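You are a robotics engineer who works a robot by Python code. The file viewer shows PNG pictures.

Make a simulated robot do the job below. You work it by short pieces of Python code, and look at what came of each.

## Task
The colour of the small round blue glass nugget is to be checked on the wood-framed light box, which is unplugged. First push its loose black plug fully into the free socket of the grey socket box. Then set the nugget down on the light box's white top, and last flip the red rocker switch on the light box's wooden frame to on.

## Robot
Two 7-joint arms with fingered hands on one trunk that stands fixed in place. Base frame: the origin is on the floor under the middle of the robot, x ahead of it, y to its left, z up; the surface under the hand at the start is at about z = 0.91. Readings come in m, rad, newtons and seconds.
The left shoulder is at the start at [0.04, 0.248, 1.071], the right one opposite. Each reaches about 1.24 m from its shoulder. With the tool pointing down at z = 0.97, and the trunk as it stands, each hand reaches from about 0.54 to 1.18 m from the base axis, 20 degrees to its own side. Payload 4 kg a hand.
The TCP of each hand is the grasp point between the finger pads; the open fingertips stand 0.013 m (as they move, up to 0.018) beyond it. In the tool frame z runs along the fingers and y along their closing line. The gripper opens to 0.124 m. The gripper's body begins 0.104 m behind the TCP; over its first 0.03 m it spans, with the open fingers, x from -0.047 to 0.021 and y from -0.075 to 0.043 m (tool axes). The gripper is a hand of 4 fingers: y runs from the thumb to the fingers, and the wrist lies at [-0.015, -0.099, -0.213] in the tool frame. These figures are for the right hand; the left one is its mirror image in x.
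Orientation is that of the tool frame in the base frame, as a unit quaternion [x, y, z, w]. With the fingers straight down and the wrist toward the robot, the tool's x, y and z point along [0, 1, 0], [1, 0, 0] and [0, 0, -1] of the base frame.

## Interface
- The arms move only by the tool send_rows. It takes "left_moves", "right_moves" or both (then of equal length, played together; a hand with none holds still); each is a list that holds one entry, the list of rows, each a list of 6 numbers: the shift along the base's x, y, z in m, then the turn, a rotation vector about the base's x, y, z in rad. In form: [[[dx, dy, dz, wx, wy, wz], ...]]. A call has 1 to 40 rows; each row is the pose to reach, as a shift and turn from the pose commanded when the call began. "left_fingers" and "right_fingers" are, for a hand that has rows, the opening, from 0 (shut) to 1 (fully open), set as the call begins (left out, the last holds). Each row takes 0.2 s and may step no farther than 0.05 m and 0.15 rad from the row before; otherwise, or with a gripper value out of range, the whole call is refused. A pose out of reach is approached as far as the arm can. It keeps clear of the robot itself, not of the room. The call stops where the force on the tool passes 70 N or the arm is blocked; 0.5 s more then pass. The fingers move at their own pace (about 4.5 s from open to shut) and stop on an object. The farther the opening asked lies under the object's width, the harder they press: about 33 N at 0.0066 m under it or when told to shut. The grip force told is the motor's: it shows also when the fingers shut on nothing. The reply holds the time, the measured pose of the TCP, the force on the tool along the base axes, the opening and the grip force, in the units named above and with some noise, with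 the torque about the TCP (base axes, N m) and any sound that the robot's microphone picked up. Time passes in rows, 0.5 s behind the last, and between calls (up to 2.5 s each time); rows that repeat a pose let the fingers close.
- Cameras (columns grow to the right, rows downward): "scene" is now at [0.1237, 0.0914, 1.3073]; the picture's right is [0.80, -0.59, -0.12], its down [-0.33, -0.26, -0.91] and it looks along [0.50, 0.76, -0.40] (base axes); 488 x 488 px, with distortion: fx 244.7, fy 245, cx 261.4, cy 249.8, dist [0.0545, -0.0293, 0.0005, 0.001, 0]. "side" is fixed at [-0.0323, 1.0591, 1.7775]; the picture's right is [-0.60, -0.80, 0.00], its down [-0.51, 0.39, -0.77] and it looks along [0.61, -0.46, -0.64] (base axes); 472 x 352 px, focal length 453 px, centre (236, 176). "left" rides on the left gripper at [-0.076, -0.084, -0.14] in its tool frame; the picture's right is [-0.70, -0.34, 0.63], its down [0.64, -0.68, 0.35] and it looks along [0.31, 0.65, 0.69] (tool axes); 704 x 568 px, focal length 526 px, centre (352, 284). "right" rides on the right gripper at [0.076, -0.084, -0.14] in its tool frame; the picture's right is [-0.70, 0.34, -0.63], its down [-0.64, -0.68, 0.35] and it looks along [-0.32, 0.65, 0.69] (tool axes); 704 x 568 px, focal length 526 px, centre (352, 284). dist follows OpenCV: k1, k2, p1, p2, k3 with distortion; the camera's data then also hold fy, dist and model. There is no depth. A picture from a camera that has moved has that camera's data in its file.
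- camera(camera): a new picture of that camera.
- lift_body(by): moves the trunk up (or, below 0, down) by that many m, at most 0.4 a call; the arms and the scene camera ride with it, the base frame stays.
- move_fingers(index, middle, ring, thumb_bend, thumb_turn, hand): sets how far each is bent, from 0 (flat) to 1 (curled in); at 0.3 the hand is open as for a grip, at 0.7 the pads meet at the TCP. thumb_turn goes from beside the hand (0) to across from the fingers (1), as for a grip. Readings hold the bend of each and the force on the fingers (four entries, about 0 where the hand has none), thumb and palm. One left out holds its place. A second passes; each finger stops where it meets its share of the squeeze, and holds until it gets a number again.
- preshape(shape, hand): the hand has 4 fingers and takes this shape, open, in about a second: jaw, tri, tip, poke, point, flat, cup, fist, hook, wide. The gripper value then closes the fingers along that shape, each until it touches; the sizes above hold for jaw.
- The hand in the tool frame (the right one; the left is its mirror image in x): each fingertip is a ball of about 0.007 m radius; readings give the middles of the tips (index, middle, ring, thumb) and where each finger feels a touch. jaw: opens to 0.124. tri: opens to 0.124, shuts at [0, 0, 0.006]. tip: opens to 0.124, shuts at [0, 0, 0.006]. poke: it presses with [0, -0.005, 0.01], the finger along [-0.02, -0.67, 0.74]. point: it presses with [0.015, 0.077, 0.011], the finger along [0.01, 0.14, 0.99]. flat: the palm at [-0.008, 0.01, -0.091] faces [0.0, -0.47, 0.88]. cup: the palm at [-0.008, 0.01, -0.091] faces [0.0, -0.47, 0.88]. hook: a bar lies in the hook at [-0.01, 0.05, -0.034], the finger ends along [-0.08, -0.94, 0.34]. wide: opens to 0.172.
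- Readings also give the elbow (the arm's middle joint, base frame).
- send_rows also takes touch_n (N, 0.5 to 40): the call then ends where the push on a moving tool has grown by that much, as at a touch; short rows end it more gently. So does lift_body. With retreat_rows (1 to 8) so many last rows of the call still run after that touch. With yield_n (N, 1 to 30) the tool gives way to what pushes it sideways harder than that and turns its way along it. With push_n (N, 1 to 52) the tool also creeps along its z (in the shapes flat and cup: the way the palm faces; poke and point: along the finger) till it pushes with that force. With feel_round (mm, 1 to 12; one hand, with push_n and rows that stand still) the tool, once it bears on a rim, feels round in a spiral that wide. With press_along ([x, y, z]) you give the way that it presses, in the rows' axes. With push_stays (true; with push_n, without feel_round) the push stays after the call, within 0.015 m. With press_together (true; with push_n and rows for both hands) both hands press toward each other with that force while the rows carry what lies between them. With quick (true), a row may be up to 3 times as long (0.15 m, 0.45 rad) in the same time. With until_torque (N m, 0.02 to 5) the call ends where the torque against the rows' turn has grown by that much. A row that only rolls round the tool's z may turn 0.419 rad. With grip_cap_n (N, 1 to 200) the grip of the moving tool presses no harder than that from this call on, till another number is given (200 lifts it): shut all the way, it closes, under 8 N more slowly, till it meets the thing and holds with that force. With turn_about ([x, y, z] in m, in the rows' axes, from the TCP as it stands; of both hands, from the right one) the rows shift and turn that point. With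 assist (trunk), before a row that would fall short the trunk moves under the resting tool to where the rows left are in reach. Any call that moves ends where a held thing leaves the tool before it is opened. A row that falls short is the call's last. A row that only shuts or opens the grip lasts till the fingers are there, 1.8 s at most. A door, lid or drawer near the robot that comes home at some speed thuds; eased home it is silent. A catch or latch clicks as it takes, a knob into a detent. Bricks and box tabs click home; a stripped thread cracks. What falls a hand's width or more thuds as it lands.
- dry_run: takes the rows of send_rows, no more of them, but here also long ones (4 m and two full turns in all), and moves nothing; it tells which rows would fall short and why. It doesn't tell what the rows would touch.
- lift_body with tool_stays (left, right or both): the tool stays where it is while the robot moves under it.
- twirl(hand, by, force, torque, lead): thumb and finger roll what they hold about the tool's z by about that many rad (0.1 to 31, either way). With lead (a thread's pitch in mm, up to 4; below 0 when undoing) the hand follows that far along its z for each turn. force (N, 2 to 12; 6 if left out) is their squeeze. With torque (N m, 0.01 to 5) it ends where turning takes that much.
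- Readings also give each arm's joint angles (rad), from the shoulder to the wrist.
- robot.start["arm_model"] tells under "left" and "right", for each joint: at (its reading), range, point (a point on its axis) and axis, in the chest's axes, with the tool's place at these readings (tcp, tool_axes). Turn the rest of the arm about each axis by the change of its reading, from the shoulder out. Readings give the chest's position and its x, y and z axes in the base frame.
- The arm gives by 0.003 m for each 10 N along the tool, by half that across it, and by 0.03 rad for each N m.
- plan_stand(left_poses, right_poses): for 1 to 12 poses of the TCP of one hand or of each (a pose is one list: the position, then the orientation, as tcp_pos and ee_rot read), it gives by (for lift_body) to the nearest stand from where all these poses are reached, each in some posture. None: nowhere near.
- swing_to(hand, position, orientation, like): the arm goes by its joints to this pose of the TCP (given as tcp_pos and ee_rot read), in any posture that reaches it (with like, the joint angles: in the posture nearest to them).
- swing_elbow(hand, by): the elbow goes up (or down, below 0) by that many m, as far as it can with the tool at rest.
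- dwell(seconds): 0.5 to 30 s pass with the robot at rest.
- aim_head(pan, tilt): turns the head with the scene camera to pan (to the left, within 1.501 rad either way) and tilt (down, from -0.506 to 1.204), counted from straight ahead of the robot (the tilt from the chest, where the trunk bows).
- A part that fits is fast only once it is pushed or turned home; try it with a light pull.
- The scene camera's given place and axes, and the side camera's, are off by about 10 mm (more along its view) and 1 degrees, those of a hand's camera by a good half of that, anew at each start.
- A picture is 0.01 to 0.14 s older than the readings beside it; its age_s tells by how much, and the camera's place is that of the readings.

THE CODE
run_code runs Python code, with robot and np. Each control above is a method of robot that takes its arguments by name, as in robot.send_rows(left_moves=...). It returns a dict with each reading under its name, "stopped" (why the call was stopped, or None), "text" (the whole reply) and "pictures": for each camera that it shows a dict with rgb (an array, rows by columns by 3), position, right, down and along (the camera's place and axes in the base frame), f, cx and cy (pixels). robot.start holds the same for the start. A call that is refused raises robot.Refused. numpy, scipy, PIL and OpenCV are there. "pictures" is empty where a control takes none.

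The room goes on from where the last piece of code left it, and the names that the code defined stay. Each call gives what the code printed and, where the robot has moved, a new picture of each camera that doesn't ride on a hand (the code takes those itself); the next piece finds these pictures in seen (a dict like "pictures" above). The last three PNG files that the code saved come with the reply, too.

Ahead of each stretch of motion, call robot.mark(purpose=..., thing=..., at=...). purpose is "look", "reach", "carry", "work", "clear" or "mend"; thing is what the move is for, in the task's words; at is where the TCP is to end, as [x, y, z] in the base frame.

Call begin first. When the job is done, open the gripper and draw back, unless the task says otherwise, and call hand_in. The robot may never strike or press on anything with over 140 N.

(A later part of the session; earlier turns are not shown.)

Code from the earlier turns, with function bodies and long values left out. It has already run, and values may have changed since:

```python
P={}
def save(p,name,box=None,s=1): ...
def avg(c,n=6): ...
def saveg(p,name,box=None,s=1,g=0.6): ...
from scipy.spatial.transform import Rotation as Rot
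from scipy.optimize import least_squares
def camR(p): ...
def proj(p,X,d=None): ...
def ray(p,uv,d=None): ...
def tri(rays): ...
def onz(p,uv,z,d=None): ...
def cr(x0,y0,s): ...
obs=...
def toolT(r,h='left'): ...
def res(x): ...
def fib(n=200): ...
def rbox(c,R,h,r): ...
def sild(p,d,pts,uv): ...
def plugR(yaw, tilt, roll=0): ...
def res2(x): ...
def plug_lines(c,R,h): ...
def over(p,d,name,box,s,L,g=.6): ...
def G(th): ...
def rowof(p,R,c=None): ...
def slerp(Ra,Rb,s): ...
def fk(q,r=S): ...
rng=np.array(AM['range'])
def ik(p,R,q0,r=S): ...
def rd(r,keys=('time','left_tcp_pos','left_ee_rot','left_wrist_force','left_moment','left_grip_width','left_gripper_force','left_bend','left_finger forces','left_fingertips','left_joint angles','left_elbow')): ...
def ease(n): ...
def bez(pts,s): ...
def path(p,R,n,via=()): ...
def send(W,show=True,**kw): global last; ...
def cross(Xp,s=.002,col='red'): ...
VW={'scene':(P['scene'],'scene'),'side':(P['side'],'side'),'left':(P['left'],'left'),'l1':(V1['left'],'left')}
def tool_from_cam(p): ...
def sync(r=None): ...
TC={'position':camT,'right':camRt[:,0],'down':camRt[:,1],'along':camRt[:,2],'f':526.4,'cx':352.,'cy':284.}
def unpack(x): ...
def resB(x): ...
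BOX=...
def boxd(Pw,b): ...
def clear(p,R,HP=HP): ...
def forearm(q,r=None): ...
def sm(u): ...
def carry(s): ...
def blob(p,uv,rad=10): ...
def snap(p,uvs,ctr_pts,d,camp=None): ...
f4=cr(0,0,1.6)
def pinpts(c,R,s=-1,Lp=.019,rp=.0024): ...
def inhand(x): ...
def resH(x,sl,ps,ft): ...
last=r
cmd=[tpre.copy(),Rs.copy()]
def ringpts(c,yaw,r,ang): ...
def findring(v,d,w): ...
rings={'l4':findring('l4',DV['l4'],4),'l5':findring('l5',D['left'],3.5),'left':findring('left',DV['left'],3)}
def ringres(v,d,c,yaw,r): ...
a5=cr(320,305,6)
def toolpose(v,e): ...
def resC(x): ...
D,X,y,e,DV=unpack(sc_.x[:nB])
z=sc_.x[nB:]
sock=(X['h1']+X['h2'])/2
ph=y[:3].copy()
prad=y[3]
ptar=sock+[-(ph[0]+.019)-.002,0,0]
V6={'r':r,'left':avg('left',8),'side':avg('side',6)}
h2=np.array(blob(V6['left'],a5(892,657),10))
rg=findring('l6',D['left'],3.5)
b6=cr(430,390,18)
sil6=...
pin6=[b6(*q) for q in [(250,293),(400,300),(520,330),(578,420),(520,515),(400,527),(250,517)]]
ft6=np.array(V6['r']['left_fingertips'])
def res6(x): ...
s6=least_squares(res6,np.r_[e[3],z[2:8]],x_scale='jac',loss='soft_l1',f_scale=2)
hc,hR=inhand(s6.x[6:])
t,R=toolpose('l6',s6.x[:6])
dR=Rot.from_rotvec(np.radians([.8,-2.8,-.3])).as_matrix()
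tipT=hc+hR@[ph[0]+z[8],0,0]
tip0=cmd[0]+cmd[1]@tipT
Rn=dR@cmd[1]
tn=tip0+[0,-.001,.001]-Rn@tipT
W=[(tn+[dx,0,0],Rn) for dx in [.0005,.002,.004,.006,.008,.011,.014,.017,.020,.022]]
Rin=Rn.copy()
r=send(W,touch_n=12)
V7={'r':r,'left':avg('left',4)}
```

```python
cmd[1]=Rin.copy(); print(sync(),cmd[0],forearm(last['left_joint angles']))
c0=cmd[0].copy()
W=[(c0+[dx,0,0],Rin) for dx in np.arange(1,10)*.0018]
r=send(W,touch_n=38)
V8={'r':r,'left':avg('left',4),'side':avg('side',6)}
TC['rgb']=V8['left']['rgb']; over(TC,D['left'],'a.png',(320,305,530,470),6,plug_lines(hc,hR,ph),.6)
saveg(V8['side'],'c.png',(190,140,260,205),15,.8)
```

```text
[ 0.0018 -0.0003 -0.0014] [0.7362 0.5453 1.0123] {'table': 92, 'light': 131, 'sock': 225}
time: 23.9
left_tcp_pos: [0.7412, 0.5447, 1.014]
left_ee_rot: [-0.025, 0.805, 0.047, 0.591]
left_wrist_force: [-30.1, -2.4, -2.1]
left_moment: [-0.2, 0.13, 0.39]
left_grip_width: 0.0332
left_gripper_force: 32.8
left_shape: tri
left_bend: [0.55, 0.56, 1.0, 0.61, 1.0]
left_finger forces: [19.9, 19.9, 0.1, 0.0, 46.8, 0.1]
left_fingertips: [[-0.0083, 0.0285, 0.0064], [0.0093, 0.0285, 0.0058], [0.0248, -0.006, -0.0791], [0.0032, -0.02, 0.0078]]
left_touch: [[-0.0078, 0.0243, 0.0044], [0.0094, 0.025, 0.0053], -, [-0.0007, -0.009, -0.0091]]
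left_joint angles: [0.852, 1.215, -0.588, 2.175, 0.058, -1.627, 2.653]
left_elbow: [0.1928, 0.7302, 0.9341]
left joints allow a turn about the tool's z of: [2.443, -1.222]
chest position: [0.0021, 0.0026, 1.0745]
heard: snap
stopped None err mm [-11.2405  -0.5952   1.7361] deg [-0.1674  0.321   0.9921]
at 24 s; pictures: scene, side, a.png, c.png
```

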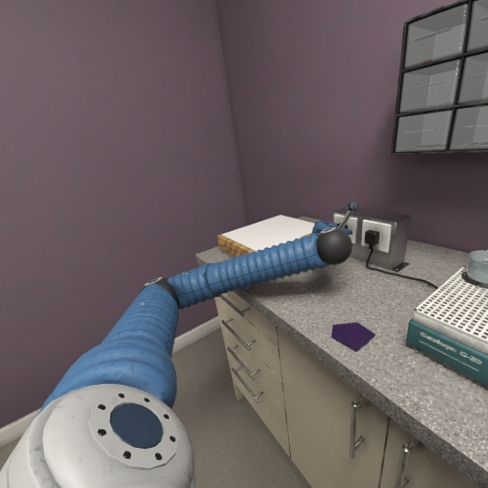

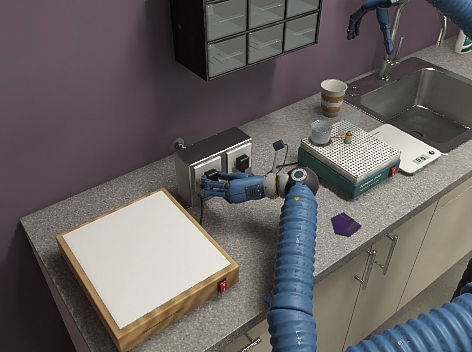

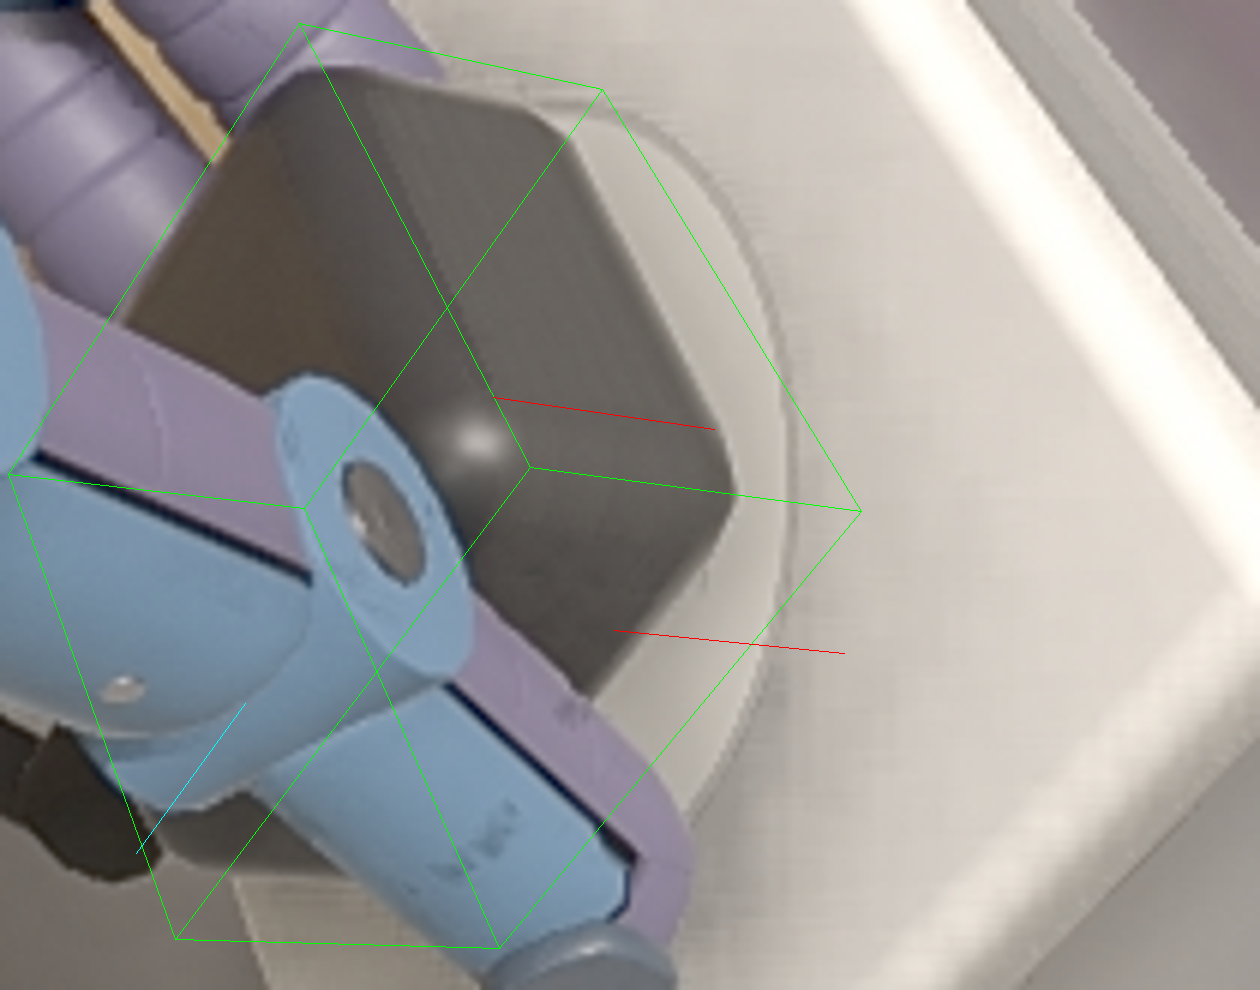

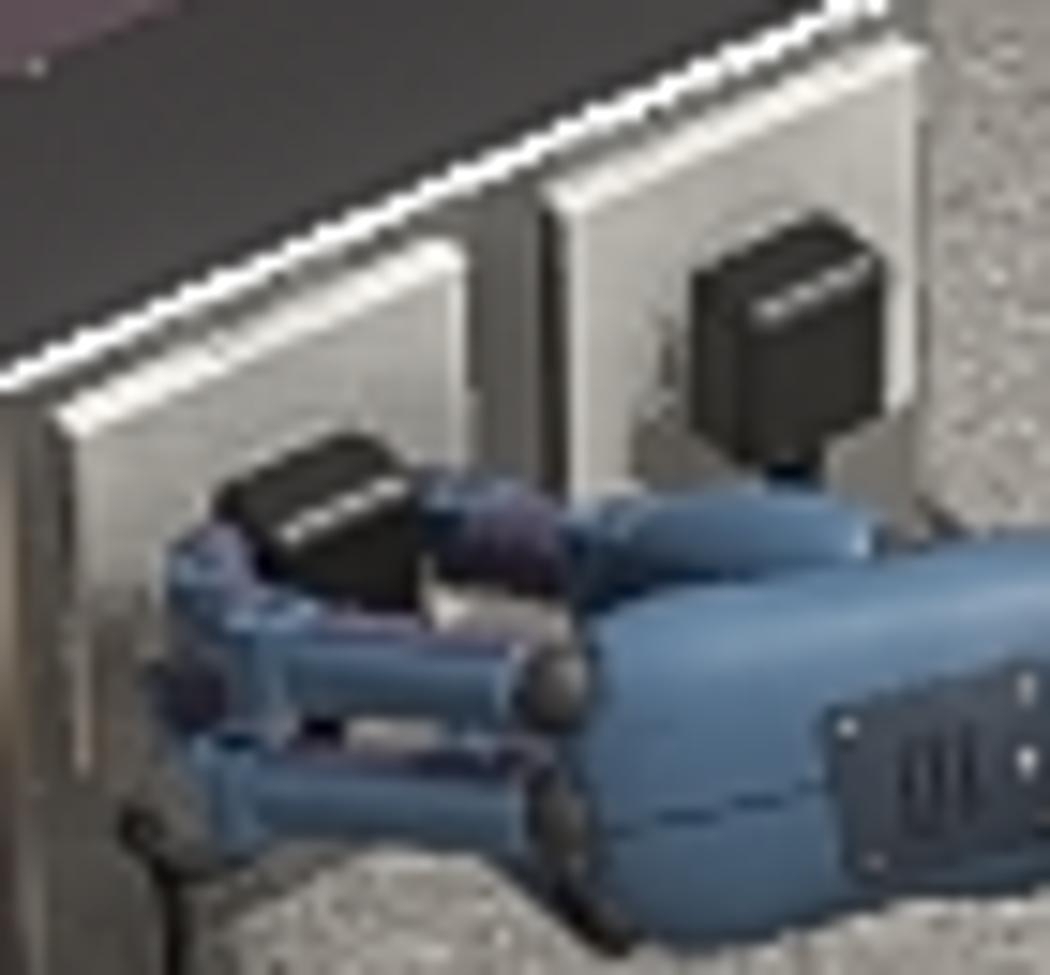

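```python
c0=cmd[0].copy()
W=[(np.array([x,c0[1],c0[2]]),Rin) for x in [.748,.744,.741,.7395,.7385,.7385,.7385]]
r=send(W)
V9={'r':r,'left':avg('left',6)}
TC['rgb']=V9['left']['rgb']; over(TC,D['left'],'a.png',(320,305,530,470),6,plug_lines(hc,hR,ph),.6)
```

```text
time: 25.4
left_tcp_pos: [0.7402, 0.5445, 1.014]
left_ee_rot: [-0.02, 0.804, 0.046, 0.593]
left_wrist_force: [4.2, -1.2, 2.0]
left_mean force: [3.03, 0.02, 1.97]
left_moment: [-0.02, 0.09, 0.08]
left_grip_width: 0.0328
left_gripper_force: 33.5
left_shape: tri
left_bend: [0.55, 0.56, 1.0, 0.61, 1.0]
left_finger forces: [18.6, 17.9, 0.0, 0.0, 37.1, 0.1]
left_fingertips: [[-0.0092, 0.029, 0.0061], [0.0075, 0.0284, 0.0061], [0.0248, -0.006, -0.0791], [0.001, -0.0203, 0.0081]]
left_touch: [[-0.0087, 0.0247, 0.0062], [0.0087, 0.0252, 0.0053], -, [-0.0006, -0.0107, -0.0076]]
left_joint angles: [0.836, 1.232, -0.579, 2.187, 0.059, -1.614, 2.66]
left_elbow: [0.1867, 0.731, 0.9418]
left joints allow a turn about the tool's z of: [2.443, -1.047]
chest position: [0.0055, 0.0036, 1.0736]
stopped None err mm [ 1.7    -0.7952  1.7361] deg [0.0895 0.0915 0.4558]
at 25 s; pictures: scene, side, a.png
```

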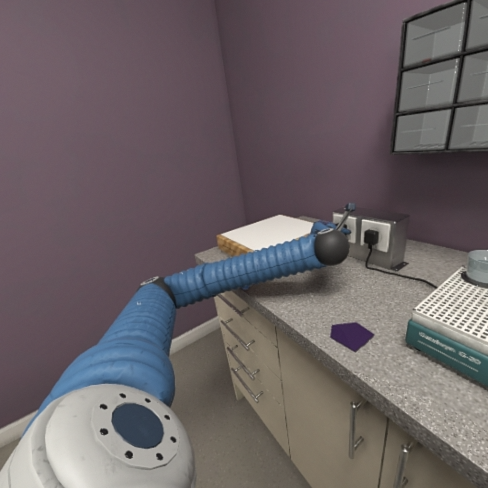

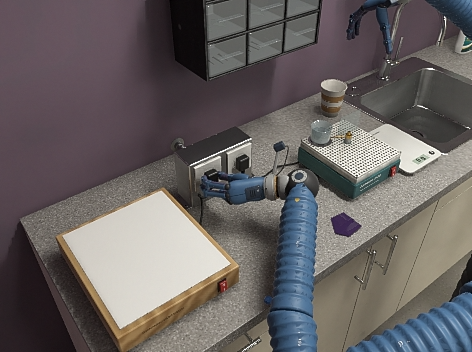

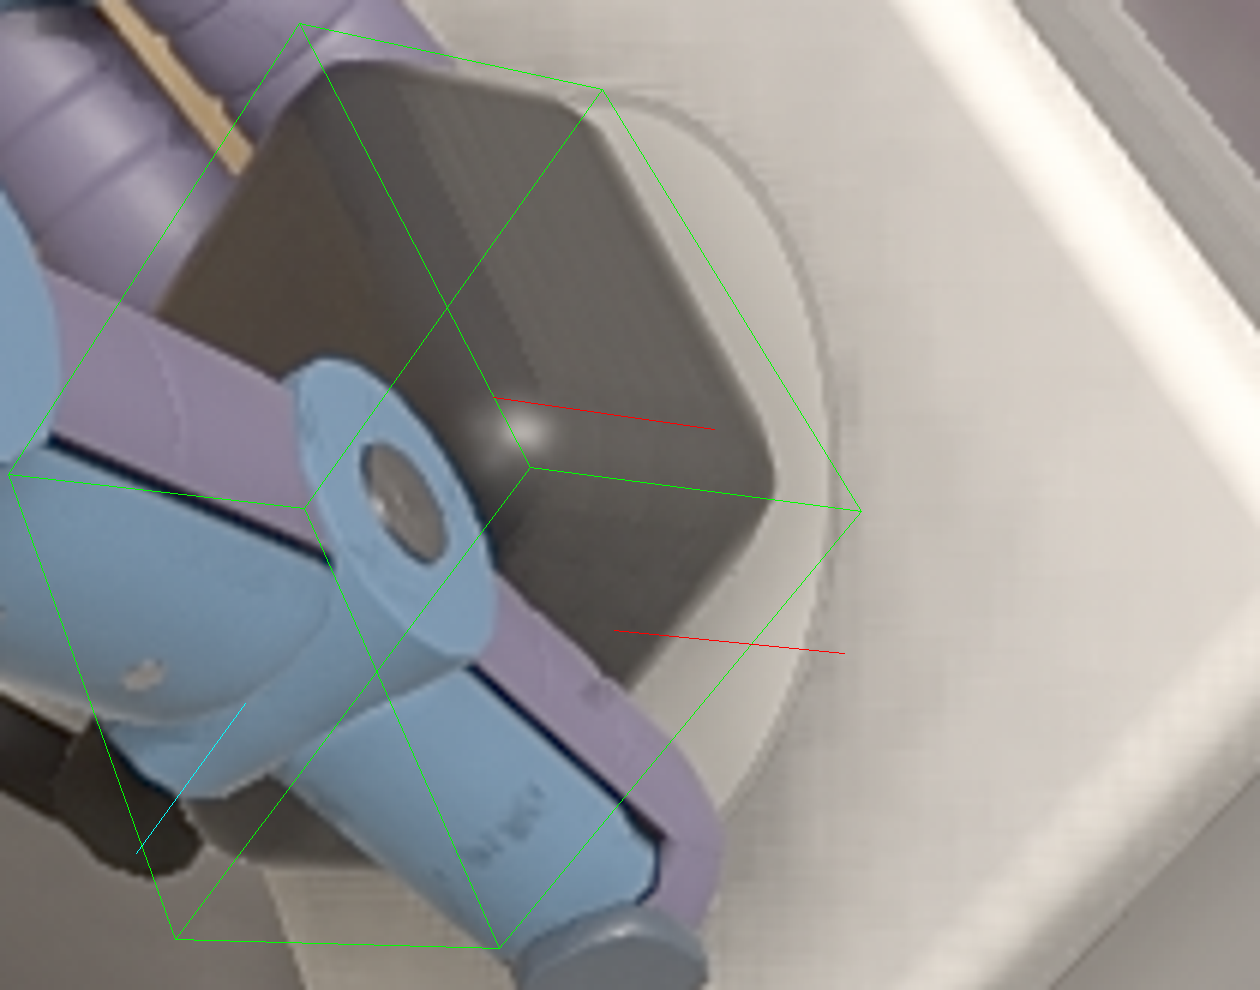

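```python
nug=X['nug'].copy(); print(nug,X['sw'],X['C'])
BOX['table']=([.397,-2,.8],[1.0,1.0,.912])
Rd=np.array([[0,1,0],[1,0,0],[0,0,-1.]]).T
c0=cmd[0].copy()
pn=np.array([nug[0],nug[1],.985])
def rotw(s,a=.2): return (np.sqrt(s*s+a**2)-a)/(np.sqrt(1+a**2)-a)
c1_=c0+[.0005,.004,0]
W=[(c0+[.001,.001,0],Rin),(c0+[.001,.002,0],Rin),(c0+[.001,.003,0],Rin),(c1_,Rin),(c1_,Rin)]
W+=[(bez([c1_,c1_+[-.12,0,.015],np.array([.45,.60,1.09]),pn],s),slerp(Rin,Rd,rotw(s))) for s in ease(24)]
q=np.array(last['left_joint angles']); Rp=Rin; pp=c0
for p,R in W:
    q,c=ik(p,R,q,last); pts=fk(q,last)[0]; Pw=np.r_[np.linspace(pts[3],pts[4],8),np.linspace(pts[4],pts[5],20)]
    print(p.round(3),round(np.linalg.norm(p-pp),3),round(Rot.from_matrix(R@Rp.T).magnitude(),3),list(clear(p,R).values()),q.round(2),pts[3].round(2),forearm(q)['table'],np.linalg.norm(Pw-nug,axis=1).min().round(3)); Rp=R; pp=p
print(robot.dry_run(left_moves=[[rowof(*w) for w in W]+[rowof(np.array([nug[0],nug[1],.925]),Rd),rowof(np.array([.57,.74,1.0]),Rd)]])['text'])
```

```text
[0.412  0.6326 0.9155] [0.4828 0.7043 0.9494] [0.5026 0.6678 0.9798]
[0.74  0.546 1.012] 0.001 0.0 [76, 59, -2] [ 0.82  1.24 -0.58  2.17  0.06 -1.59  2.67] [0.18 0.73 0.94] 87 0.095
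[0.74  0.547 1.012] 0.001 0.0 [76, 58, -2] [ 0.82  1.24 -0.58  2.17  0.06 -1.59  2.67] [0.18 0.73 0.94] 87 0.095
[0.74  0.548 1.012] 0.001 0.0 [76, 57, -2] [ 0.82  1.24 -0.58  2.17  0.06 -1.59  2.67] [0.18 0.73 0.94] 88 0.095
[0.739 0.549 1.012] 0.001 0.0 [76, 56, -1] [ 0.82  1.24 -0.58  2.17  0.07 -1.58  2.67] [0.18 0.73 0.94] 88 0.096
[0.739 0.549 1.012] 0.0 0.0 [76, 56, -1] [ 0.82  1.24 -0.58  2.17  0.07 -1.58  2.67] [0.18 0.73 0.94] 88 0.096
[0.734 0.549 1.013] 0.005 0.001 [77, 56, 4] [ 0.81  1.25 -0.57  2.18  0.07 -1.59  2.68] [0.18 0.74 0.95] 92 0.1
[0.727 0.549 1.014] 0.007 0.006 [78, 57, 11] [ 0.81  1.27 -0.57  2.2   0.08 -1.59  2.69] [0.17 0.74 0.95] 98 0.107
[0.717 0.55  1.015] 0.01 0.014 [80, 57, 21] [ 0.79  1.3  -0.56  2.22  0.1  -1.58  2.69] [0.16 0.74 0.96] 107 0.116
[0.705 0.551 1.017] 0.012 0.027 [83, 58, 34] [ 0.78  1.35 -0.56  2.25  0.13 -1.56  2.7 ] [0.15 0.75 0.98] 120 0.13
[0.69  0.552 1.02 ] 0.015 0.044 [87, 60, 49] [ 0.76  1.41 -0.55  2.28  0.17 -1.53  2.7 ] [0.13 0.76 1.  ] 136 0.149
[0.674 0.553 1.023] 0.017 0.062 [92, 62, 66] [ 0.74  1.49 -0.55  2.31  0.21 -1.47  2.71] [0.1  0.76 1.04] 155 0.171
[0.655 0.556 1.027] 0.019 0.079 [99, 65, 83] [ 0.73  1.6  -0.57  2.34  0.27 -1.39  2.71] [0.07 0.77 1.08] 172 0.196
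[0.634 0.559 1.031] 0.021 0.095 [102, 67, 101] [ 0.74  1.72 -0.6   2.37  0.32 -1.28  2.7 ] [0.04 0.77 1.13] 183 0.217
[0.613 0.563 1.035] 0.022 0.108 [104, 70, 120] [ 0.76  1.83 -0.64  2.39  0.37 -1.15  2.67] [-0.    0.76  1.18] 196 0.233
[0.59  0.568 1.038] 0.023 0.118 [107, 72, 140] [ 0.77  1.95 -0.68  2.4   0.41 -1.    2.61] [-0.04  0.74  1.23] 211 0.24
[0.567 0.573 1.041] 0.024 0.126 [109, 72, 161] [ 0.78  2.06 -0.71  2.4   0.46 -0.84  2.53] [-0.07  0.72  1.27] 229 0.249
[0.545 0.579 1.044] 0.023 0.131 [110, 71, 181] [ 0.77  2.17 -0.73  2.4   0.5  -0.68  2.45] [-0.1   0.69  1.31] 248 0.261
[0.523 0.585 1.045] 0.022 0.133 [110, 69, 201] [ 0.73  2.28 -0.75  2.38  0.54 -0.51  2.36] [-0.11  0.66  1.35] 265 0.274
[0.503 0.591 1.044] 0.021 0.133 [110, 66, 219] [ 0.68  2.38 -0.76  2.37  0.55 -0.35  2.29] [-0.12  0.62  1.39] 281 0.287
[0.484 0.597 1.042] 0.02 0.13 [107, 62, 235] [ 0.62  2.47 -0.78  2.35  0.54 -0.2   2.24] [-0.12  0.59  1.43] 294 0.298
[0.468 0.603 1.038] 0.018 0.125 [104, 56, 248] [ 0.57  2.54 -0.8   2.33  0.51 -0.07  2.19] [-0.11  0.56  1.46] 304 0.307
[0.454 0.609 1.032] 0.016 0.118 [99, 50, 260] [ 0.79  2.39 -0.82  2.31  1.59 -0.3   0.92] [-0.16  0.62  1.37] 310 0.312
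[0.442 0.614 1.025] 0.014 0.11 [92, 45, 268] [ 0.86  2.34 -0.84  2.29  1.73 -0.41  0.67] [-0.17  0.64  1.35] 313 0.315
[0.433 0.619 1.018] 0.013 0.1 [86, 41, 273] [ 0.9   2.32 -0.85  2.28  1.8  -0.49  0.51] [-0.17  0.65  1.33] 314 0.316
[0.426 0.623 1.01 ] 0.012 0.088 [78, 39, 277] [ 0.91  2.3  -0.85  2.27  1.83 -0.55  0.39] [-0.17  0.65  1.32] 312 0.314
[0.42  0.627 1.002] 0.01 0.075 [71, 38, 279] [ 0.92  2.28 -0.85  2.26  1.85 -0.59  0.31] [-0.16  0.66  1.32] 308 0.31
[0.416 0.629 0.995] 0.009 0.061 [65, 35, 281] [ 0.91  2.27 -0.85  2.25  1.86 -0.63  0.25] [-0.16  0.66  1.31] 305 0.306
[0.414 0.631 0.989] 0.007 0.047 [60, 32, 282] [ 0.91  2.26 -0.85  2.25  1.86 -0.65  0.21] [-0.16  0.67  1.31] 301 0.303
[0.412 0.633 0.985] 0.005 0.032 [56, 31, 282] [ 0.9   2.26 -0.85  2.25  1.86 -0.66  0.18] [-0.15  0.67  1.31] 298 0.3
every row is in reach
left fingertips at the last pose, as now bent (base frame): [[0.599, 0.731, 0.994], [0.599, 0.748, 0.994], [0.564, 0.765, 1.079], [0.55, 0.741, 0.992]]
at 25 s; pictures: scene, side
```

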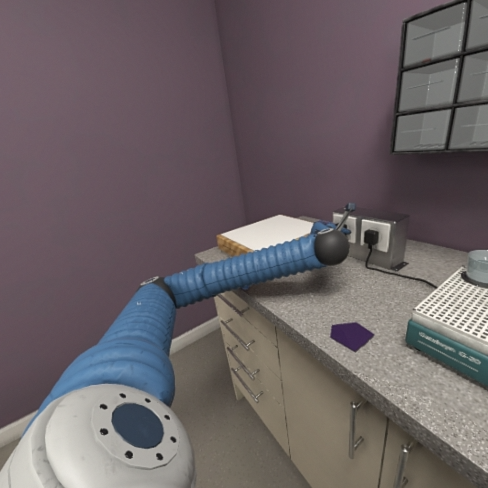

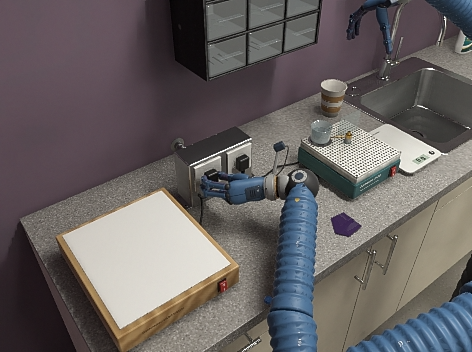

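```python
def jac_step(q,p,R,r):
    for it in range(3):
        _,t,T=fk(q,r); err=np.r_[p-t,Rot.from_matrix(R@T.T).as_rotvec()]
        J=np.zeros((6,7))
        for i in range(7):
            d=np.zeros(7); d[i]=1e-4; _,t2,T2=fk(q+d,r); J[:,i]=np.r_[t2-t,Rot.from_matrix(T2@T.T).as_rotvec()]/1e-4
        q=q+J.T@np.linalg.solve(J@J.T+1e-5*np.eye(6),err)
    return q
def sim(W,q=None):
    q=np.array(last['left_joint angles']) if q is None else q; Q=[q]
    for p,R in W: Q.append(jac_step(Q[-1],p,R,last))
    return np.array(Q)
def summ(Q):
    E=np.array([fk(q,last)[0][3] for q in Q])
    return dict(step=np.abs(np.diff(Q,axis=0)).max().round(2),tot=np.abs(np.diff(Q,axis=0)).sum().round(2),q6=Q[:,5].max().round(2),lim=np.minimum(Q-rng[:,0],rng[:,1]-Q).min().round(2),ez=(E[:,2].min().round(2),E[:,2].max().round(2)),fa=min(forearm(q)['table'] for q in Q),end=Q[-1].round(2),elb=E[-1].round(2))
def Rz(d): return Rot.from_euler('z',d,degrees=True).as_matrix()
def Ry(d): return Rot.from_euler('y',d,degrees=True).as_matrix()
def rbez(Ra,Rm,Rb,s): return slerp(slerp(Ra,Rm,s),slerp(Rm,Rb,s),s)
np.set_printoptions(legacy='1.25')
def mk(yaw,mid,zv,n=26):
    Re=Rz(yaw)@Rd; Rm=Rz(mid)@slerp(Rin,Re,.5)
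    return [(bez([c1_,c1_+[-.12,0,.02],np.array([.47,.60,zv]),pn],s),rbez(Rin,Rm,Re,rotw(s,.12))) for s in ease(n)]
for yaw in [-20,0,20]:
    for mid in [0,-25,-50]:
        print(yaw,mid,summ(sim(mk(yaw,mid,1.09,20))))
```

```text
-20 0 {'step': 0.21, 'tot': 5.88, 'q6': 0.48, 'lim': 0.06, 'ez': (0.94, 1.46), 'fa': 90, 'end': array([ 0.47,  2.51, -0.82,  2.17, -0.13,  0.48,  2.02]), 'elb': array([-0.07,  0.58,  1.46])}
-20 -25 {'step': 0.23, 'tot': 5.84, 'q6': 0.53, 'lim': 0.15, 'ez': (0.94, 1.42), 'fa': 90, 'end': array([ 0.59,  2.42, -0.82,  2.17, -0.44,  0.52,  2.3 ]), 'elb': array([-0.1 ,  0.61,  1.42])}
-20 -50 {'step': 0.26, 'tot': 6.7, 'q6': 0.7, 'lim': 0.06, 'ez': (0.94, 1.35), 'fa': 90, 'end': array([ 0.79,  2.3 , -0.84,  2.17, -0.78,  0.63,  2.6 ]), 'elb': array([-0.13,  0.65,  1.35])}
0 0 {'step': 0.19, 'tot': 6.27, 'q6': 0.27, 'lim': -0.13, 'ez': (0.94, 1.53), 'fa': 90, 'end': array([ 0.3 ,  2.69, -0.84,  2.25,  0.37,  0.27,  1.86]), 'elb': array([-0.01,  0.5 ,  1.53])}
0 -25 {'step': 0.22, 'tot': 5.56, 'q6': 0.27, 'lim': -0.07, 'ez': (0.94, 1.51), 'fa': 90, 'end': array([ 0.37,  2.64, -0.83,  2.25, -0.  ,  0.25,  2.21]), 'elb': array([-0.03,  0.52,  1.51])}
0 -50 {'step': 0.25, 'tot': 5.84, 'q6': 0.39, 'lim': -0.02, 'ez': (0.94, 1.49), 'fa': 90, 'end': array([ 0.43,  2.59, -0.82,  2.25, -0.33,  0.27,  2.51]), 'elb': array([-0.06,  0.54,  1.49])}
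20 0 {'step': 0.16, 'tot': 7.36, 'q6': 0.16, 'lim': -0.29, 'ez': (0.94, 1.56), 'fa': 90, 'end': array([ 0.15,  2.86, -0.85,  2.31,  1.16,  0.16,  1.45]), 'elb': array([0.06, 0.42, 1.56])}
20 -25 {'step': 0.19, 'tot': 5.92, 'q6': 0.11, 'lim': -0.22, 'ez': (0.94, 1.55), 'fa': 90, 'end': array([ 0.23,  2.79, -0.83,  2.31,  0.51,  0.08,  2.07]), 'elb': array([0.03, 0.45, 1.55])}
20 -50 {'step': 0.23, 'tot': 5.58, 'q6': 0.2, 'lim': -0.21, 'ez': (0.94, 1.55), 'fa': 90, 'end': array([ 0.25,  2.77, -0.82,  2.31,  0.14,  0.07,  2.43]), 'elb': array([0.02, 0.46, 1.55])}
at 25 s; pictures: none, as the robot has not moved
```

```python
pr_=np.array([.635,.56,1.07]); Rr=slerp(Rin,Rd,.12)
Wr=[(bez([c1_,c1_+[-.07,0,.008],pr_],s),slerp(Rin,Rr,rotw(s,.5))) for s in ease(8)]
Q=sim(Wr); print(summ(Q)); ql=Q[-1]
for q0 in ([.3,1.5,-.1,2.25,1.3,-1.4,.5],[.6,1.75,-.5,2.25,1.5,-1.1,.5],[.6,2.0,-.5,2.25,1.5,-.9,.5]):
    qf,c=ik(pn,Rd,np.array(q0),last); print(qf.round(2),c,fk(qf,last)[0][3])
    for s in np.linspace(0,1,9):
        q=ql+(qf-ql)*s; pts,p,R=fk(q,last); print('  ',p.round(3),clear(p,R),forearm(q)['table'])
```

```text
{'step': 0.08, 'tot': 1.46, 'q6': -1.37, 'lim': 0.15, 'ez': (0.94, 1.12), 'fa': 90, 'end': array([ 0.75,  1.68, -0.5 ,  2.37,  0.37, -1.37,  2.7 ]), 'elb': array([0.05, 0.77, 1.12])}
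[ 1.05  2.18 -0.9   2.25  1.78 -0.79  0.22] 0.011828688847548879 [-0.1628  0.6895  1.2581]
   [0.635 0.56  1.07 ] {'table': 142, 'light': 97, 'sock': 103} 216
   [0.616 0.569 1.033] {'table': 101, 'light': 67, 'sock': 116} 224
   [0.589 0.578 1.003] {'table': 69, 'light': 43, 'sock': 139} 232
   [0.555 0.588 0.982] {'table': 49, 'light': 26, 'sock': 167} 241
   [0.521 0.596 0.97 ] {'table': 38, 'light': 16, 'sock': 193} 250
   [0.487 0.604 0.965] {'table': 35, 'light': 12, 'sock': 216} 260
   [0.458 0.613 0.967] {'table': 38, 'light': 10, 'sock': 241} 271
   [0.432 0.622 0.974] {'table': 46, 'light': 14, 'sock': 263} 284
   [0.412 0.633 0.985] {'table': 56, 'light': 31, 'sock': 282} 298
[ 1.06  2.18 -0.91  2.25  1.78 -0.79  0.23] 0.004050295365430775 [-0.163   0.6903  1.256 ]
   [0.635 0.56  1.07 ] {'table': 142, 'light': 97, 'sock': 103} 216
   [0.616 0.569 1.033] {'table': 101, 'light': 67, 'sock': 116} 224
   [0.589 0.578 1.003] {'table': 70, 'light': 44, 'sock': 139} 232
   [0.556 0.588 0.982] {'table': 49, 'light': 26, 'sock': 167} 241
   [0.521 0.596 0.97 ] {'table': 38, 'light': 16, 'sock': 193} 250
   [0.488 0.604 0.966] {'table': 36, 'light': 12, 'sock': 216} 260
   [0.458 0.613 0.968] {'table': 39, 'light': 9, 'sock': 241} 271
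   [0.433 0.622 0.974] {'table': 46, 'light': 14, 'sock': 263} 284
   [0.412 0.633 0.985] {'table': 56, 'light': 31, 'sock': 282} 298
[ 0.98  2.22 -0.88  2.25  1.82 -0.73  0.21] 0.0027591932411485027 [-0.1599  0.6797  1.2825]
   [0.635 0.56  1.07 ] {'table': 142, 'light': 97, 'sock': 103} 216
   [0.616 0.568 1.03 ] {'table': 98, 'light': 65, 'sock': 116} 222
   [0.587 0.577 0.998] {'table': 65, 'light': 41, 'sock': 140} 230
   [0.553 0.586 0.976] {'table': 43, 'light': 24, 'sock': 169} 238
   [0.518 0.594 0.964] {'table': 33, 'light': 17, 'sock': 194} 247
   [0.484 0.602 0.96 ] {'table': 31, 'light': 14, 'sock': 218} 257
   [0.455 0.611 0.963] {'table': 35, 'light': 12, 'sock': 242} 269
   [0.431 0.62  0.972] {'table': 44, 'light': 15, 'sock': 264} 282
   [0.412 0.633 0.985] {'table': 56, 'light': 31, 'sock': 282} 298
at 25 s; pictures: none, as the robot has not moved
```

```python
rs=np.random.default_rng(0)
def manifold(p,R,n=30):
    out=[]
    for k in range(n):
        q=rs.uniform(rng[:,0],rng[:,1])*.6+.4*np.array(last['left_joint angles'])
        q,c=ik(p,R,q,last); q,c=ik(p,R,q,last)
        if c<1e-4: out.append((fk(q,last)[0][3],q))
    return sorted(out,key=lambda a:a[0][2])
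pn=np.array([nug[0]-.005,nug[1]-.005,1.0])
for E,q in manifold(pn,Rd,30): print(E.round(2),q.round(2),forearm(q)['table'])
```

```text
[0.07 0.69 0.8 ] [ 0.16  0.97  0.9   2.25  1.28 -1.99  0.19] 223
[0.07 0.69 0.8 ] [ 0.16  0.97  0.9   2.25  1.28 -1.99  0.19] 223
[0.07 0.69 0.8 ] [ 0.16  0.97  0.9   2.25  1.28 -1.99  0.19] 223
[0.07 0.69 0.8 ] [ 0.16  0.97  0.9   2.25  1.28 -1.99  0.19] 223
[0.07 0.69 0.8 ] [ 0.16  0.97  0.9   2.25  1.28 -1.99  0.19] 223
[0.07 0.69 0.8 ] [ 0.16  0.97  0.9   2.25  1.28 -1.99  0.19] 223
[0.07 0.69 0.8 ] [ 0.16  0.97  0.9   2.25  1.28 -1.99  0.19] 223
[0.07 0.69 0.8 ] [ 0.16  0.97  0.9   2.25  1.28 -1.99  0.19] 223
[0.05 0.7  0.81] [ 0.11  0.99  0.92  2.25  1.3  -1.95  0.2 ] 231
[0.05 0.7  0.81] [ 0.1   0.99  0.92  2.25  1.31 -1.95  0.21] 232
[0.04 0.7  0.82] [ 0.07  1.    0.94  2.25  1.32 -1.93  0.21] 236
[0.03 0.71 0.83] [-0.    1.03  0.97  2.25  1.34 -1.88  0.22] 246
[0.02 0.71 0.84] [-0.04  1.04  0.99  2.25  1.35 -1.85  0.23] 250
[0.02 0.71 0.84] [-0.05  1.05  1.    2.25 -1.79  1.85 -2.91] 251
[-0.04  0.73  0.89] [-0.33  1.12  1.16  2.25  1.42 -1.69  0.26] 278
[-0.13  0.74  1.05] [ 1.88  1.98 -1.34  2.25  1.58 -1.28  0.29] 314
[-0.16  0.72  1.16] [ 1.38  2.08 -1.03  2.25  1.69 -1.03  0.27] 314
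[-0.17  0.72  1.16] [ 1.37  2.08 -1.02  2.25  1.69 -1.02  0.27] 314
[0.55 0.23 1.17] [ 1.89 -0.1   1.35  2.25 -1.28 -1.99 -2.04] 254
[-0.17  0.69  1.24] [ 1.13  2.17 -0.91  2.25  1.78 -0.86  0.24] 314
[-0.11  0.58  1.45] [ 0.58  2.51 -0.8   2.25 -0.77  0.37  2.93] 314
[-0.09  0.56  1.46] [ 0.54  2.55 -0.8   2.25 -0.64  0.34  2.81] 314
[-0.09  0.56  1.46] [ 0.54  2.55 -0.8   2.25 -0.64  0.34  2.81] 314
[-0.09  0.56  1.46] [ 0.54  2.55 -0.8   2.25 -0.64  0.34  2.81] 314
[0.29 0.28 1.53] [ 2.81 -0.01  1.98  2.25  1.43  0.99  1.03] 314
at 25 s; pictures: none, as the robot has not moved
```

```python
pn=np.array([nug[0]-.005,nug[1]-.01,1.01])
pr_=np.array([.635,.55,1.10]); Rr=slerp(Rin,Rd,.15)
Wr=[(bez([c1_,c1_+[-.085,0,.005],pr_],s),slerp(Rin,Rr,rotw(s,.5))) for s in ease(9)]
Q=sim(Wr); print(summ(Q)); ql=Q[-1]
qf,c=ik(pn,Rd,np.array([1.25,2.12,-0.97,2.25,1.73,-0.95,0.25]),last); print(qf.round(2),c,fk(qf,last)[0][3])
for s in np.linspace(0,1,9):
    q=ql+(qf-ql)*s; pts,p,R=fk(q,last); print('  ',p.round(3),clear(p,R),forearm(q)['table'])
def line(a,b,n=8): return [(a[0]+(np.array(b[0])-a[0])*s,slerp(a[1],b[1],s)) for s in np.linspace(0,1,n+1)[1:]]
K=[(pn,Rd),(np.array([nug[0],nug[1],.925]),Rd),(np.array([.43,.64,1.03]),Rd),(np.array([.60,.76,1.0]),Rz(15)@Rd),(np.array([.43,.70,1.04]),Rz(10)@Ry(-20)@Rd),(np.array([.42,.70,.95]),Ry(-35)@Rd)]
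q=qf
for a,b in zip(K[:-1],K[1:]):
    Q=sim(line(a,b),q); q=Q[-1]; print(summ(Q))
```

```text
{'step': 0.07, 'tot': 1.71, 'q6': -1.38, 'lim': 0.15, 'ez': (0.94, 1.11), 'fa': 90, 'end': array([ 0.8 ,  1.66, -0.46,  2.36,  0.46, -1.38,  2.57]), 'elb': array([0.05, 0.77, 1.11])}
[ 1.25  2.11 -0.94  2.25  1.74 -0.97  0.27] 9.818445735884168e-06 [-0.1676  0.7082  1.1988]
   [0.635 0.55  1.1  ] {'table': 171, 'light': 129, 'sock': 110} 245
   [0.617 0.559 1.07 ] {'table': 138, 'light': 101, 'sock': 116} 257
   [0.591 0.569 1.045] {'table': 111, 'light': 77, 'sock': 136} 268
   [0.559 0.58  1.026] {'table': 92, 'light': 58, 'sock': 164} 278
   [0.526 0.589 1.014] {'table': 81, 'light': 43, 'sock': 189} 287
   [0.492 0.599 1.007] {'table': 76, 'light': 33, 'sock': 214} 296
   [0.461 0.607 1.005] {'table': 75, 'light': 28, 'sock': 239} 305
   [0.432 0.615 1.006] {'table': 77, 'light': 36, 'sock': 264} 314
   [0.407 0.623 1.01 ] {'table': 82, 'light': 53, 'sock': 286} 324
{'step': 0.02, 'tot': 0.56, 'q6': -0.81, 'lim': 0.24, 'ez': (1.2, 1.2), 'fa': 241, 'end': array([ 1.22,  2.11, -1.11,  2.27,  1.6 , -0.81,  0.29]), 'elb': array([-0.16,  0.71,  1.2 ])}
{'step': 0.03, 'tot': 0.81, 'q6': -0.81, 'lim': 0.24, 'ez': (1.19, 1.2), 'fa': 241, 'end': array([ 1.24,  2.06, -0.88,  2.18,  1.75, -1.02,  0.25]), 'elb': array([-0.14,  0.72,  1.19])}
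{'step': 0.06, 'tot': 1.75, 'q6': -1.02, 'lim': 0.33, 'ez': (1.11, 1.19), 'fa': 274, 'end': array([ 1.08,  1.68, -0.72,  1.76,  1.44, -1.17,  0.4 ]), 'elb': array([0.03, 0.77, 1.11])}
{'step': 0.1, 'tot': 2.31, 'q6': -0.6, 'lim': 0.29, 'ez': (1.11, 1.21), 'fa': 274, 'end': array([ 1.29,  2.22, -1.06,  2.22,  1.52, -0.6 ,  0.43]), 'elb': array([-0.22,  0.68,  1.21])}
{'step': 0.16, 'tot': 1.95, 'q6': -0.17, 'lim': 0.26, 'ez': (1.14, 1.21), 'fa': 238, 'end': array([ 1.51,  2.27, -1.49,  2.25,  1.72, -0.17, -0.1 ]), 'elb': array([-0.26,  0.67,  1.14])}
at 25 s; pictures: none, as the robot has not moved
```

```python
robot.mark(purpose='clear',thing='loose black plug',at=[float(v) for v in pr_])
W=[(c0+[.001,.000,0],Rin),(c0+[.001,.001,0],Rin),(c0+[.001,.002,0],Rin),(c0+[.001,.003,0],Rin),(c1_,Rin),(c1_,Rin)]
r=send(W[:4],left_fingers=0.44,show=False)
print(r['left_grip_width'],r['left_finger forces'],r['left_wrist_force'])
assert r['left_grip_width']>.045 and max(r['left_finger forces'])<2
r=send(Wr)
assert not r['stopped']
V10={'r':r,'left':avg('left',4),'side':avg('side',4)}
ql=np.array(r['left_joint angles']); mn=min(min(clear(*fk(ql+(qf-ql)*s,last)[1:]).values()) for s in np.linspace(0,1,12)); print(mn); assert mn>20
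robot.mark(purpose='reach',thing='blue glass nugget',at=[float(nug[0]),float(nug[1]),.925])
r=robot.swing_to(hand='left',position=[float(v) for v in pn],orientation=[float(v) for v in Rot.from_matrix(Rd).as_quat()],like=[float(v) for v in qf]); rd(r); last=r
cmd=[pn.copy(),Rd.copy()]; print(r['stopped'],sync())
V11={'r':r,'left':avg('left',8),'scene':avg('scene',6),'side':avg('side',6)}
saveg(V10['left'],'a.png',None,1.5,.7)
saveg(V11['left'],'b.png',None,1.6,.7)
saveg(V11['side'],'c.png',(170,130,280,235),9,.7)
```

```text
0.054 [0.1, 0.0, 0.0, 0.0, 0.0, 0.0] [0.2, -0.2, 0.2]
time: 30.3
left_tcp_pos: [0.6341, 0.5498, 1.1016]
left_ee_rot: [0.11, 0.841, 0.036, 0.529]
left_wrist_force: [-0.7, -0.6, -0.6]
left_moment: [-0.02, 0.0, -0.02]
left_grip_width: 0.0541
left_gripper_force: 0.1
left_shape: tri
left_bend: [0.52, 0.52, 0.95, 0.52, 1.0]
left_finger forces: [0.1, 0.0, 0.0, 0.0, 0.1, 0.0]
left_fingertips: [[-0.0086, 0.0354, 0.0053], [0.0084, 0.0342, 0.0053], [0.0246, -0.0117, -0.066], [0.0, -0.0345, 0.0053]]
left_joint angles: [0.78, 1.665, -0.428, 2.368, 0.466, -1.381, 2.569]
left_elbow: [0.0467, 0.769, 1.1184]
left joints allow a turn about the tool's z of: [1.745, -1.047]
chest position: [0.0038, 0.0031, 1.075]
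stopped None err mm [-0.9 -0.2  1.6] deg [-0.1844  0.0497 -0.1977]
32
time: 33.8
left_tcp_pos: [0.4062, 0.6233, 1.01]
left_ee_rot: [0.707, 0.708, -0.002, 0.0]
left_wrist_force: [-0.4, -0.5, 0.1]
left_moment: [0.03, -0.04, -0.02]
left_grip_width: 0.0541
left_gripper_force: 0.1
left_shape: tri
left_bend: [0.52, 0.52, 0.95, 0.52, 1.0]
left_finger forces: [0.0, 0.1, 0.1, 0.1, 0.0, 0.1]
left_fingertips: [[-0.0086, 0.0354, 0.0053], [0.0084, 0.0342, 0.0053], [0.0246, -0.0117, -0.066], [0.0, -0.0345, 0.0053]]
left_joint angles: [1.241, 2.122, -0.916, 2.262, 1.745, -0.969, 0.272]
left_elbow: [-0.1693, 0.707, 1.2022]
chest position: [0.0042, 0.0044, 1.0744]
None [-0.0001  0.0001  0.0002]
at 34 s; pictures: scene, side, a.png, b.png, c.png
```

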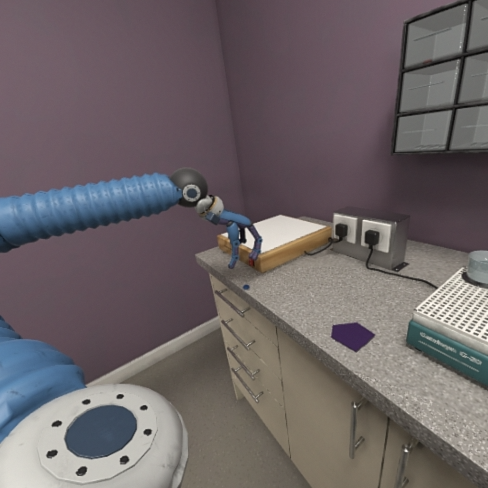

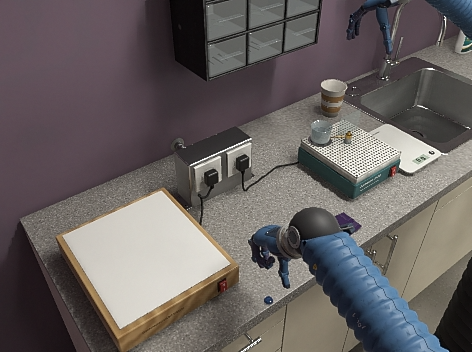

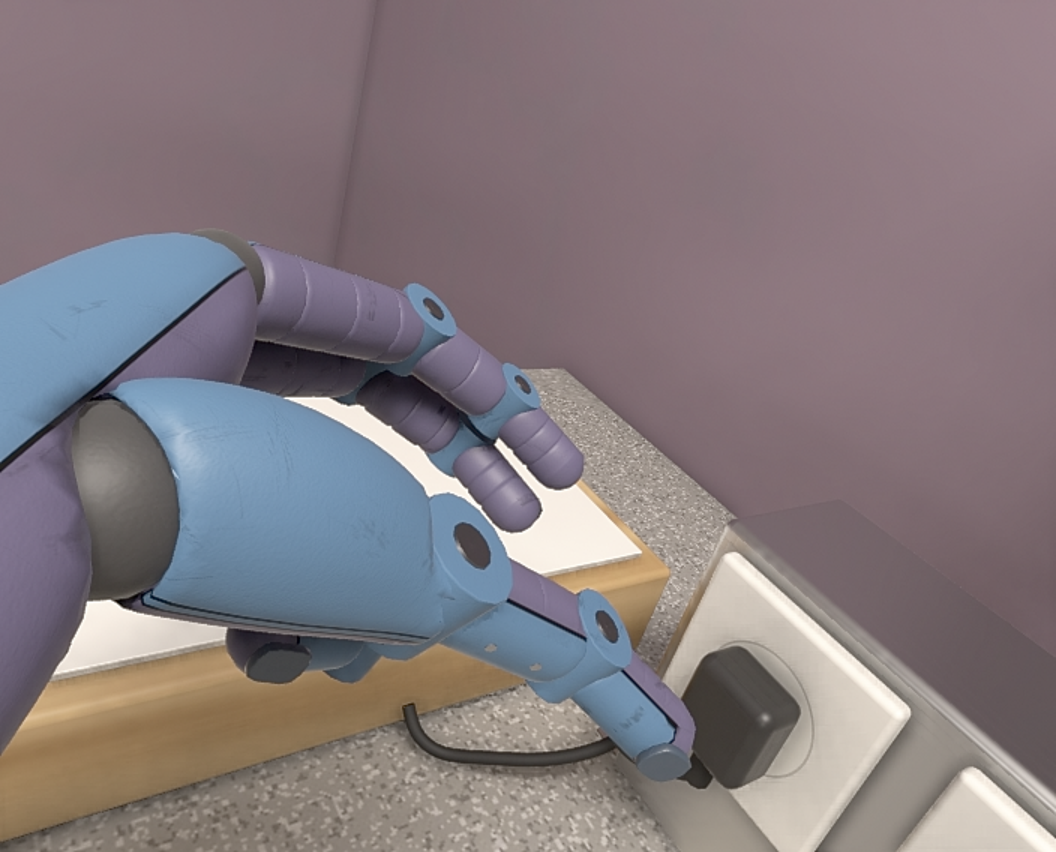

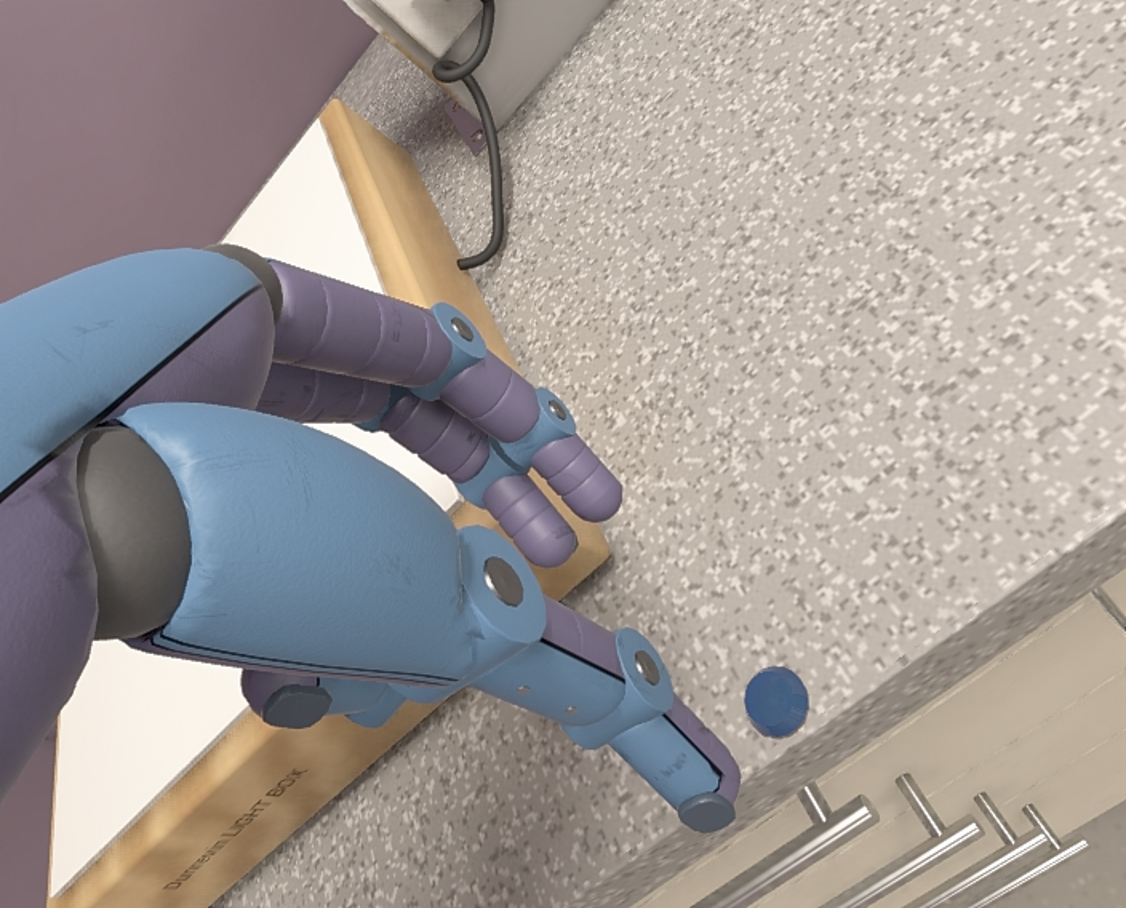

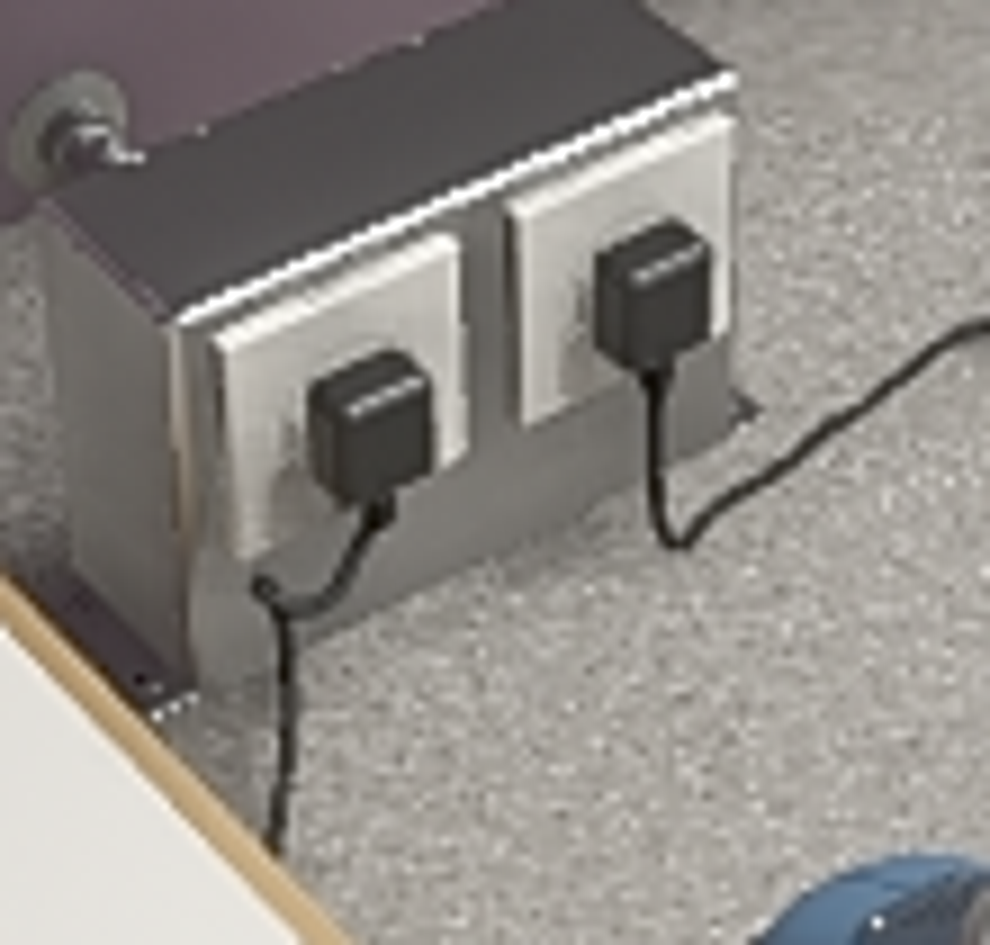

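```python
saveg(V11['left'],'a.png',(445,400,525,480),12,.7)
saveg(V11['side'],'b.png',(254,286,284,316),30,.7)
saveg(V11['scene'],'c.png',(234,275,258,299),36,.7)
print(proj(V11['left'],nug,D['left']))
for q_ in [(1120,513),(950,634),(820,722),(600,876)]: print(onz(V11['left'],f4(*q_),.911,D['left']))
print(tri([ray(V11['left'],f4(776.5,702),D['left']),ray(P['side'],obs['nug']['side'],D['side']),ray(P['scene'],obs['nug']['scene'],D['scene'])]))
print(proj(V11['left'],X['cord'],D['left']),f4(460,264),proj(V11['left'],X['B'],D['left']),f4(319,119))
```

```text
[480.8236 437.9852]
[0.399  0.5263 0.911 ]
[0.3989 0.5789 0.911 ]
[0.3999 0.6239 0.911 ]
[0.4006 0.7152 0.911 ]
(array([0.4116, 0.6319, 0.9151]), [1.2, 1.0, 0.5])
[286.8053 165.5914] (287.5, 165.0) [199.5574  73.2427] (199.375, 74.375)
at 34 s; pictures: a.png, b.png, c.png
```

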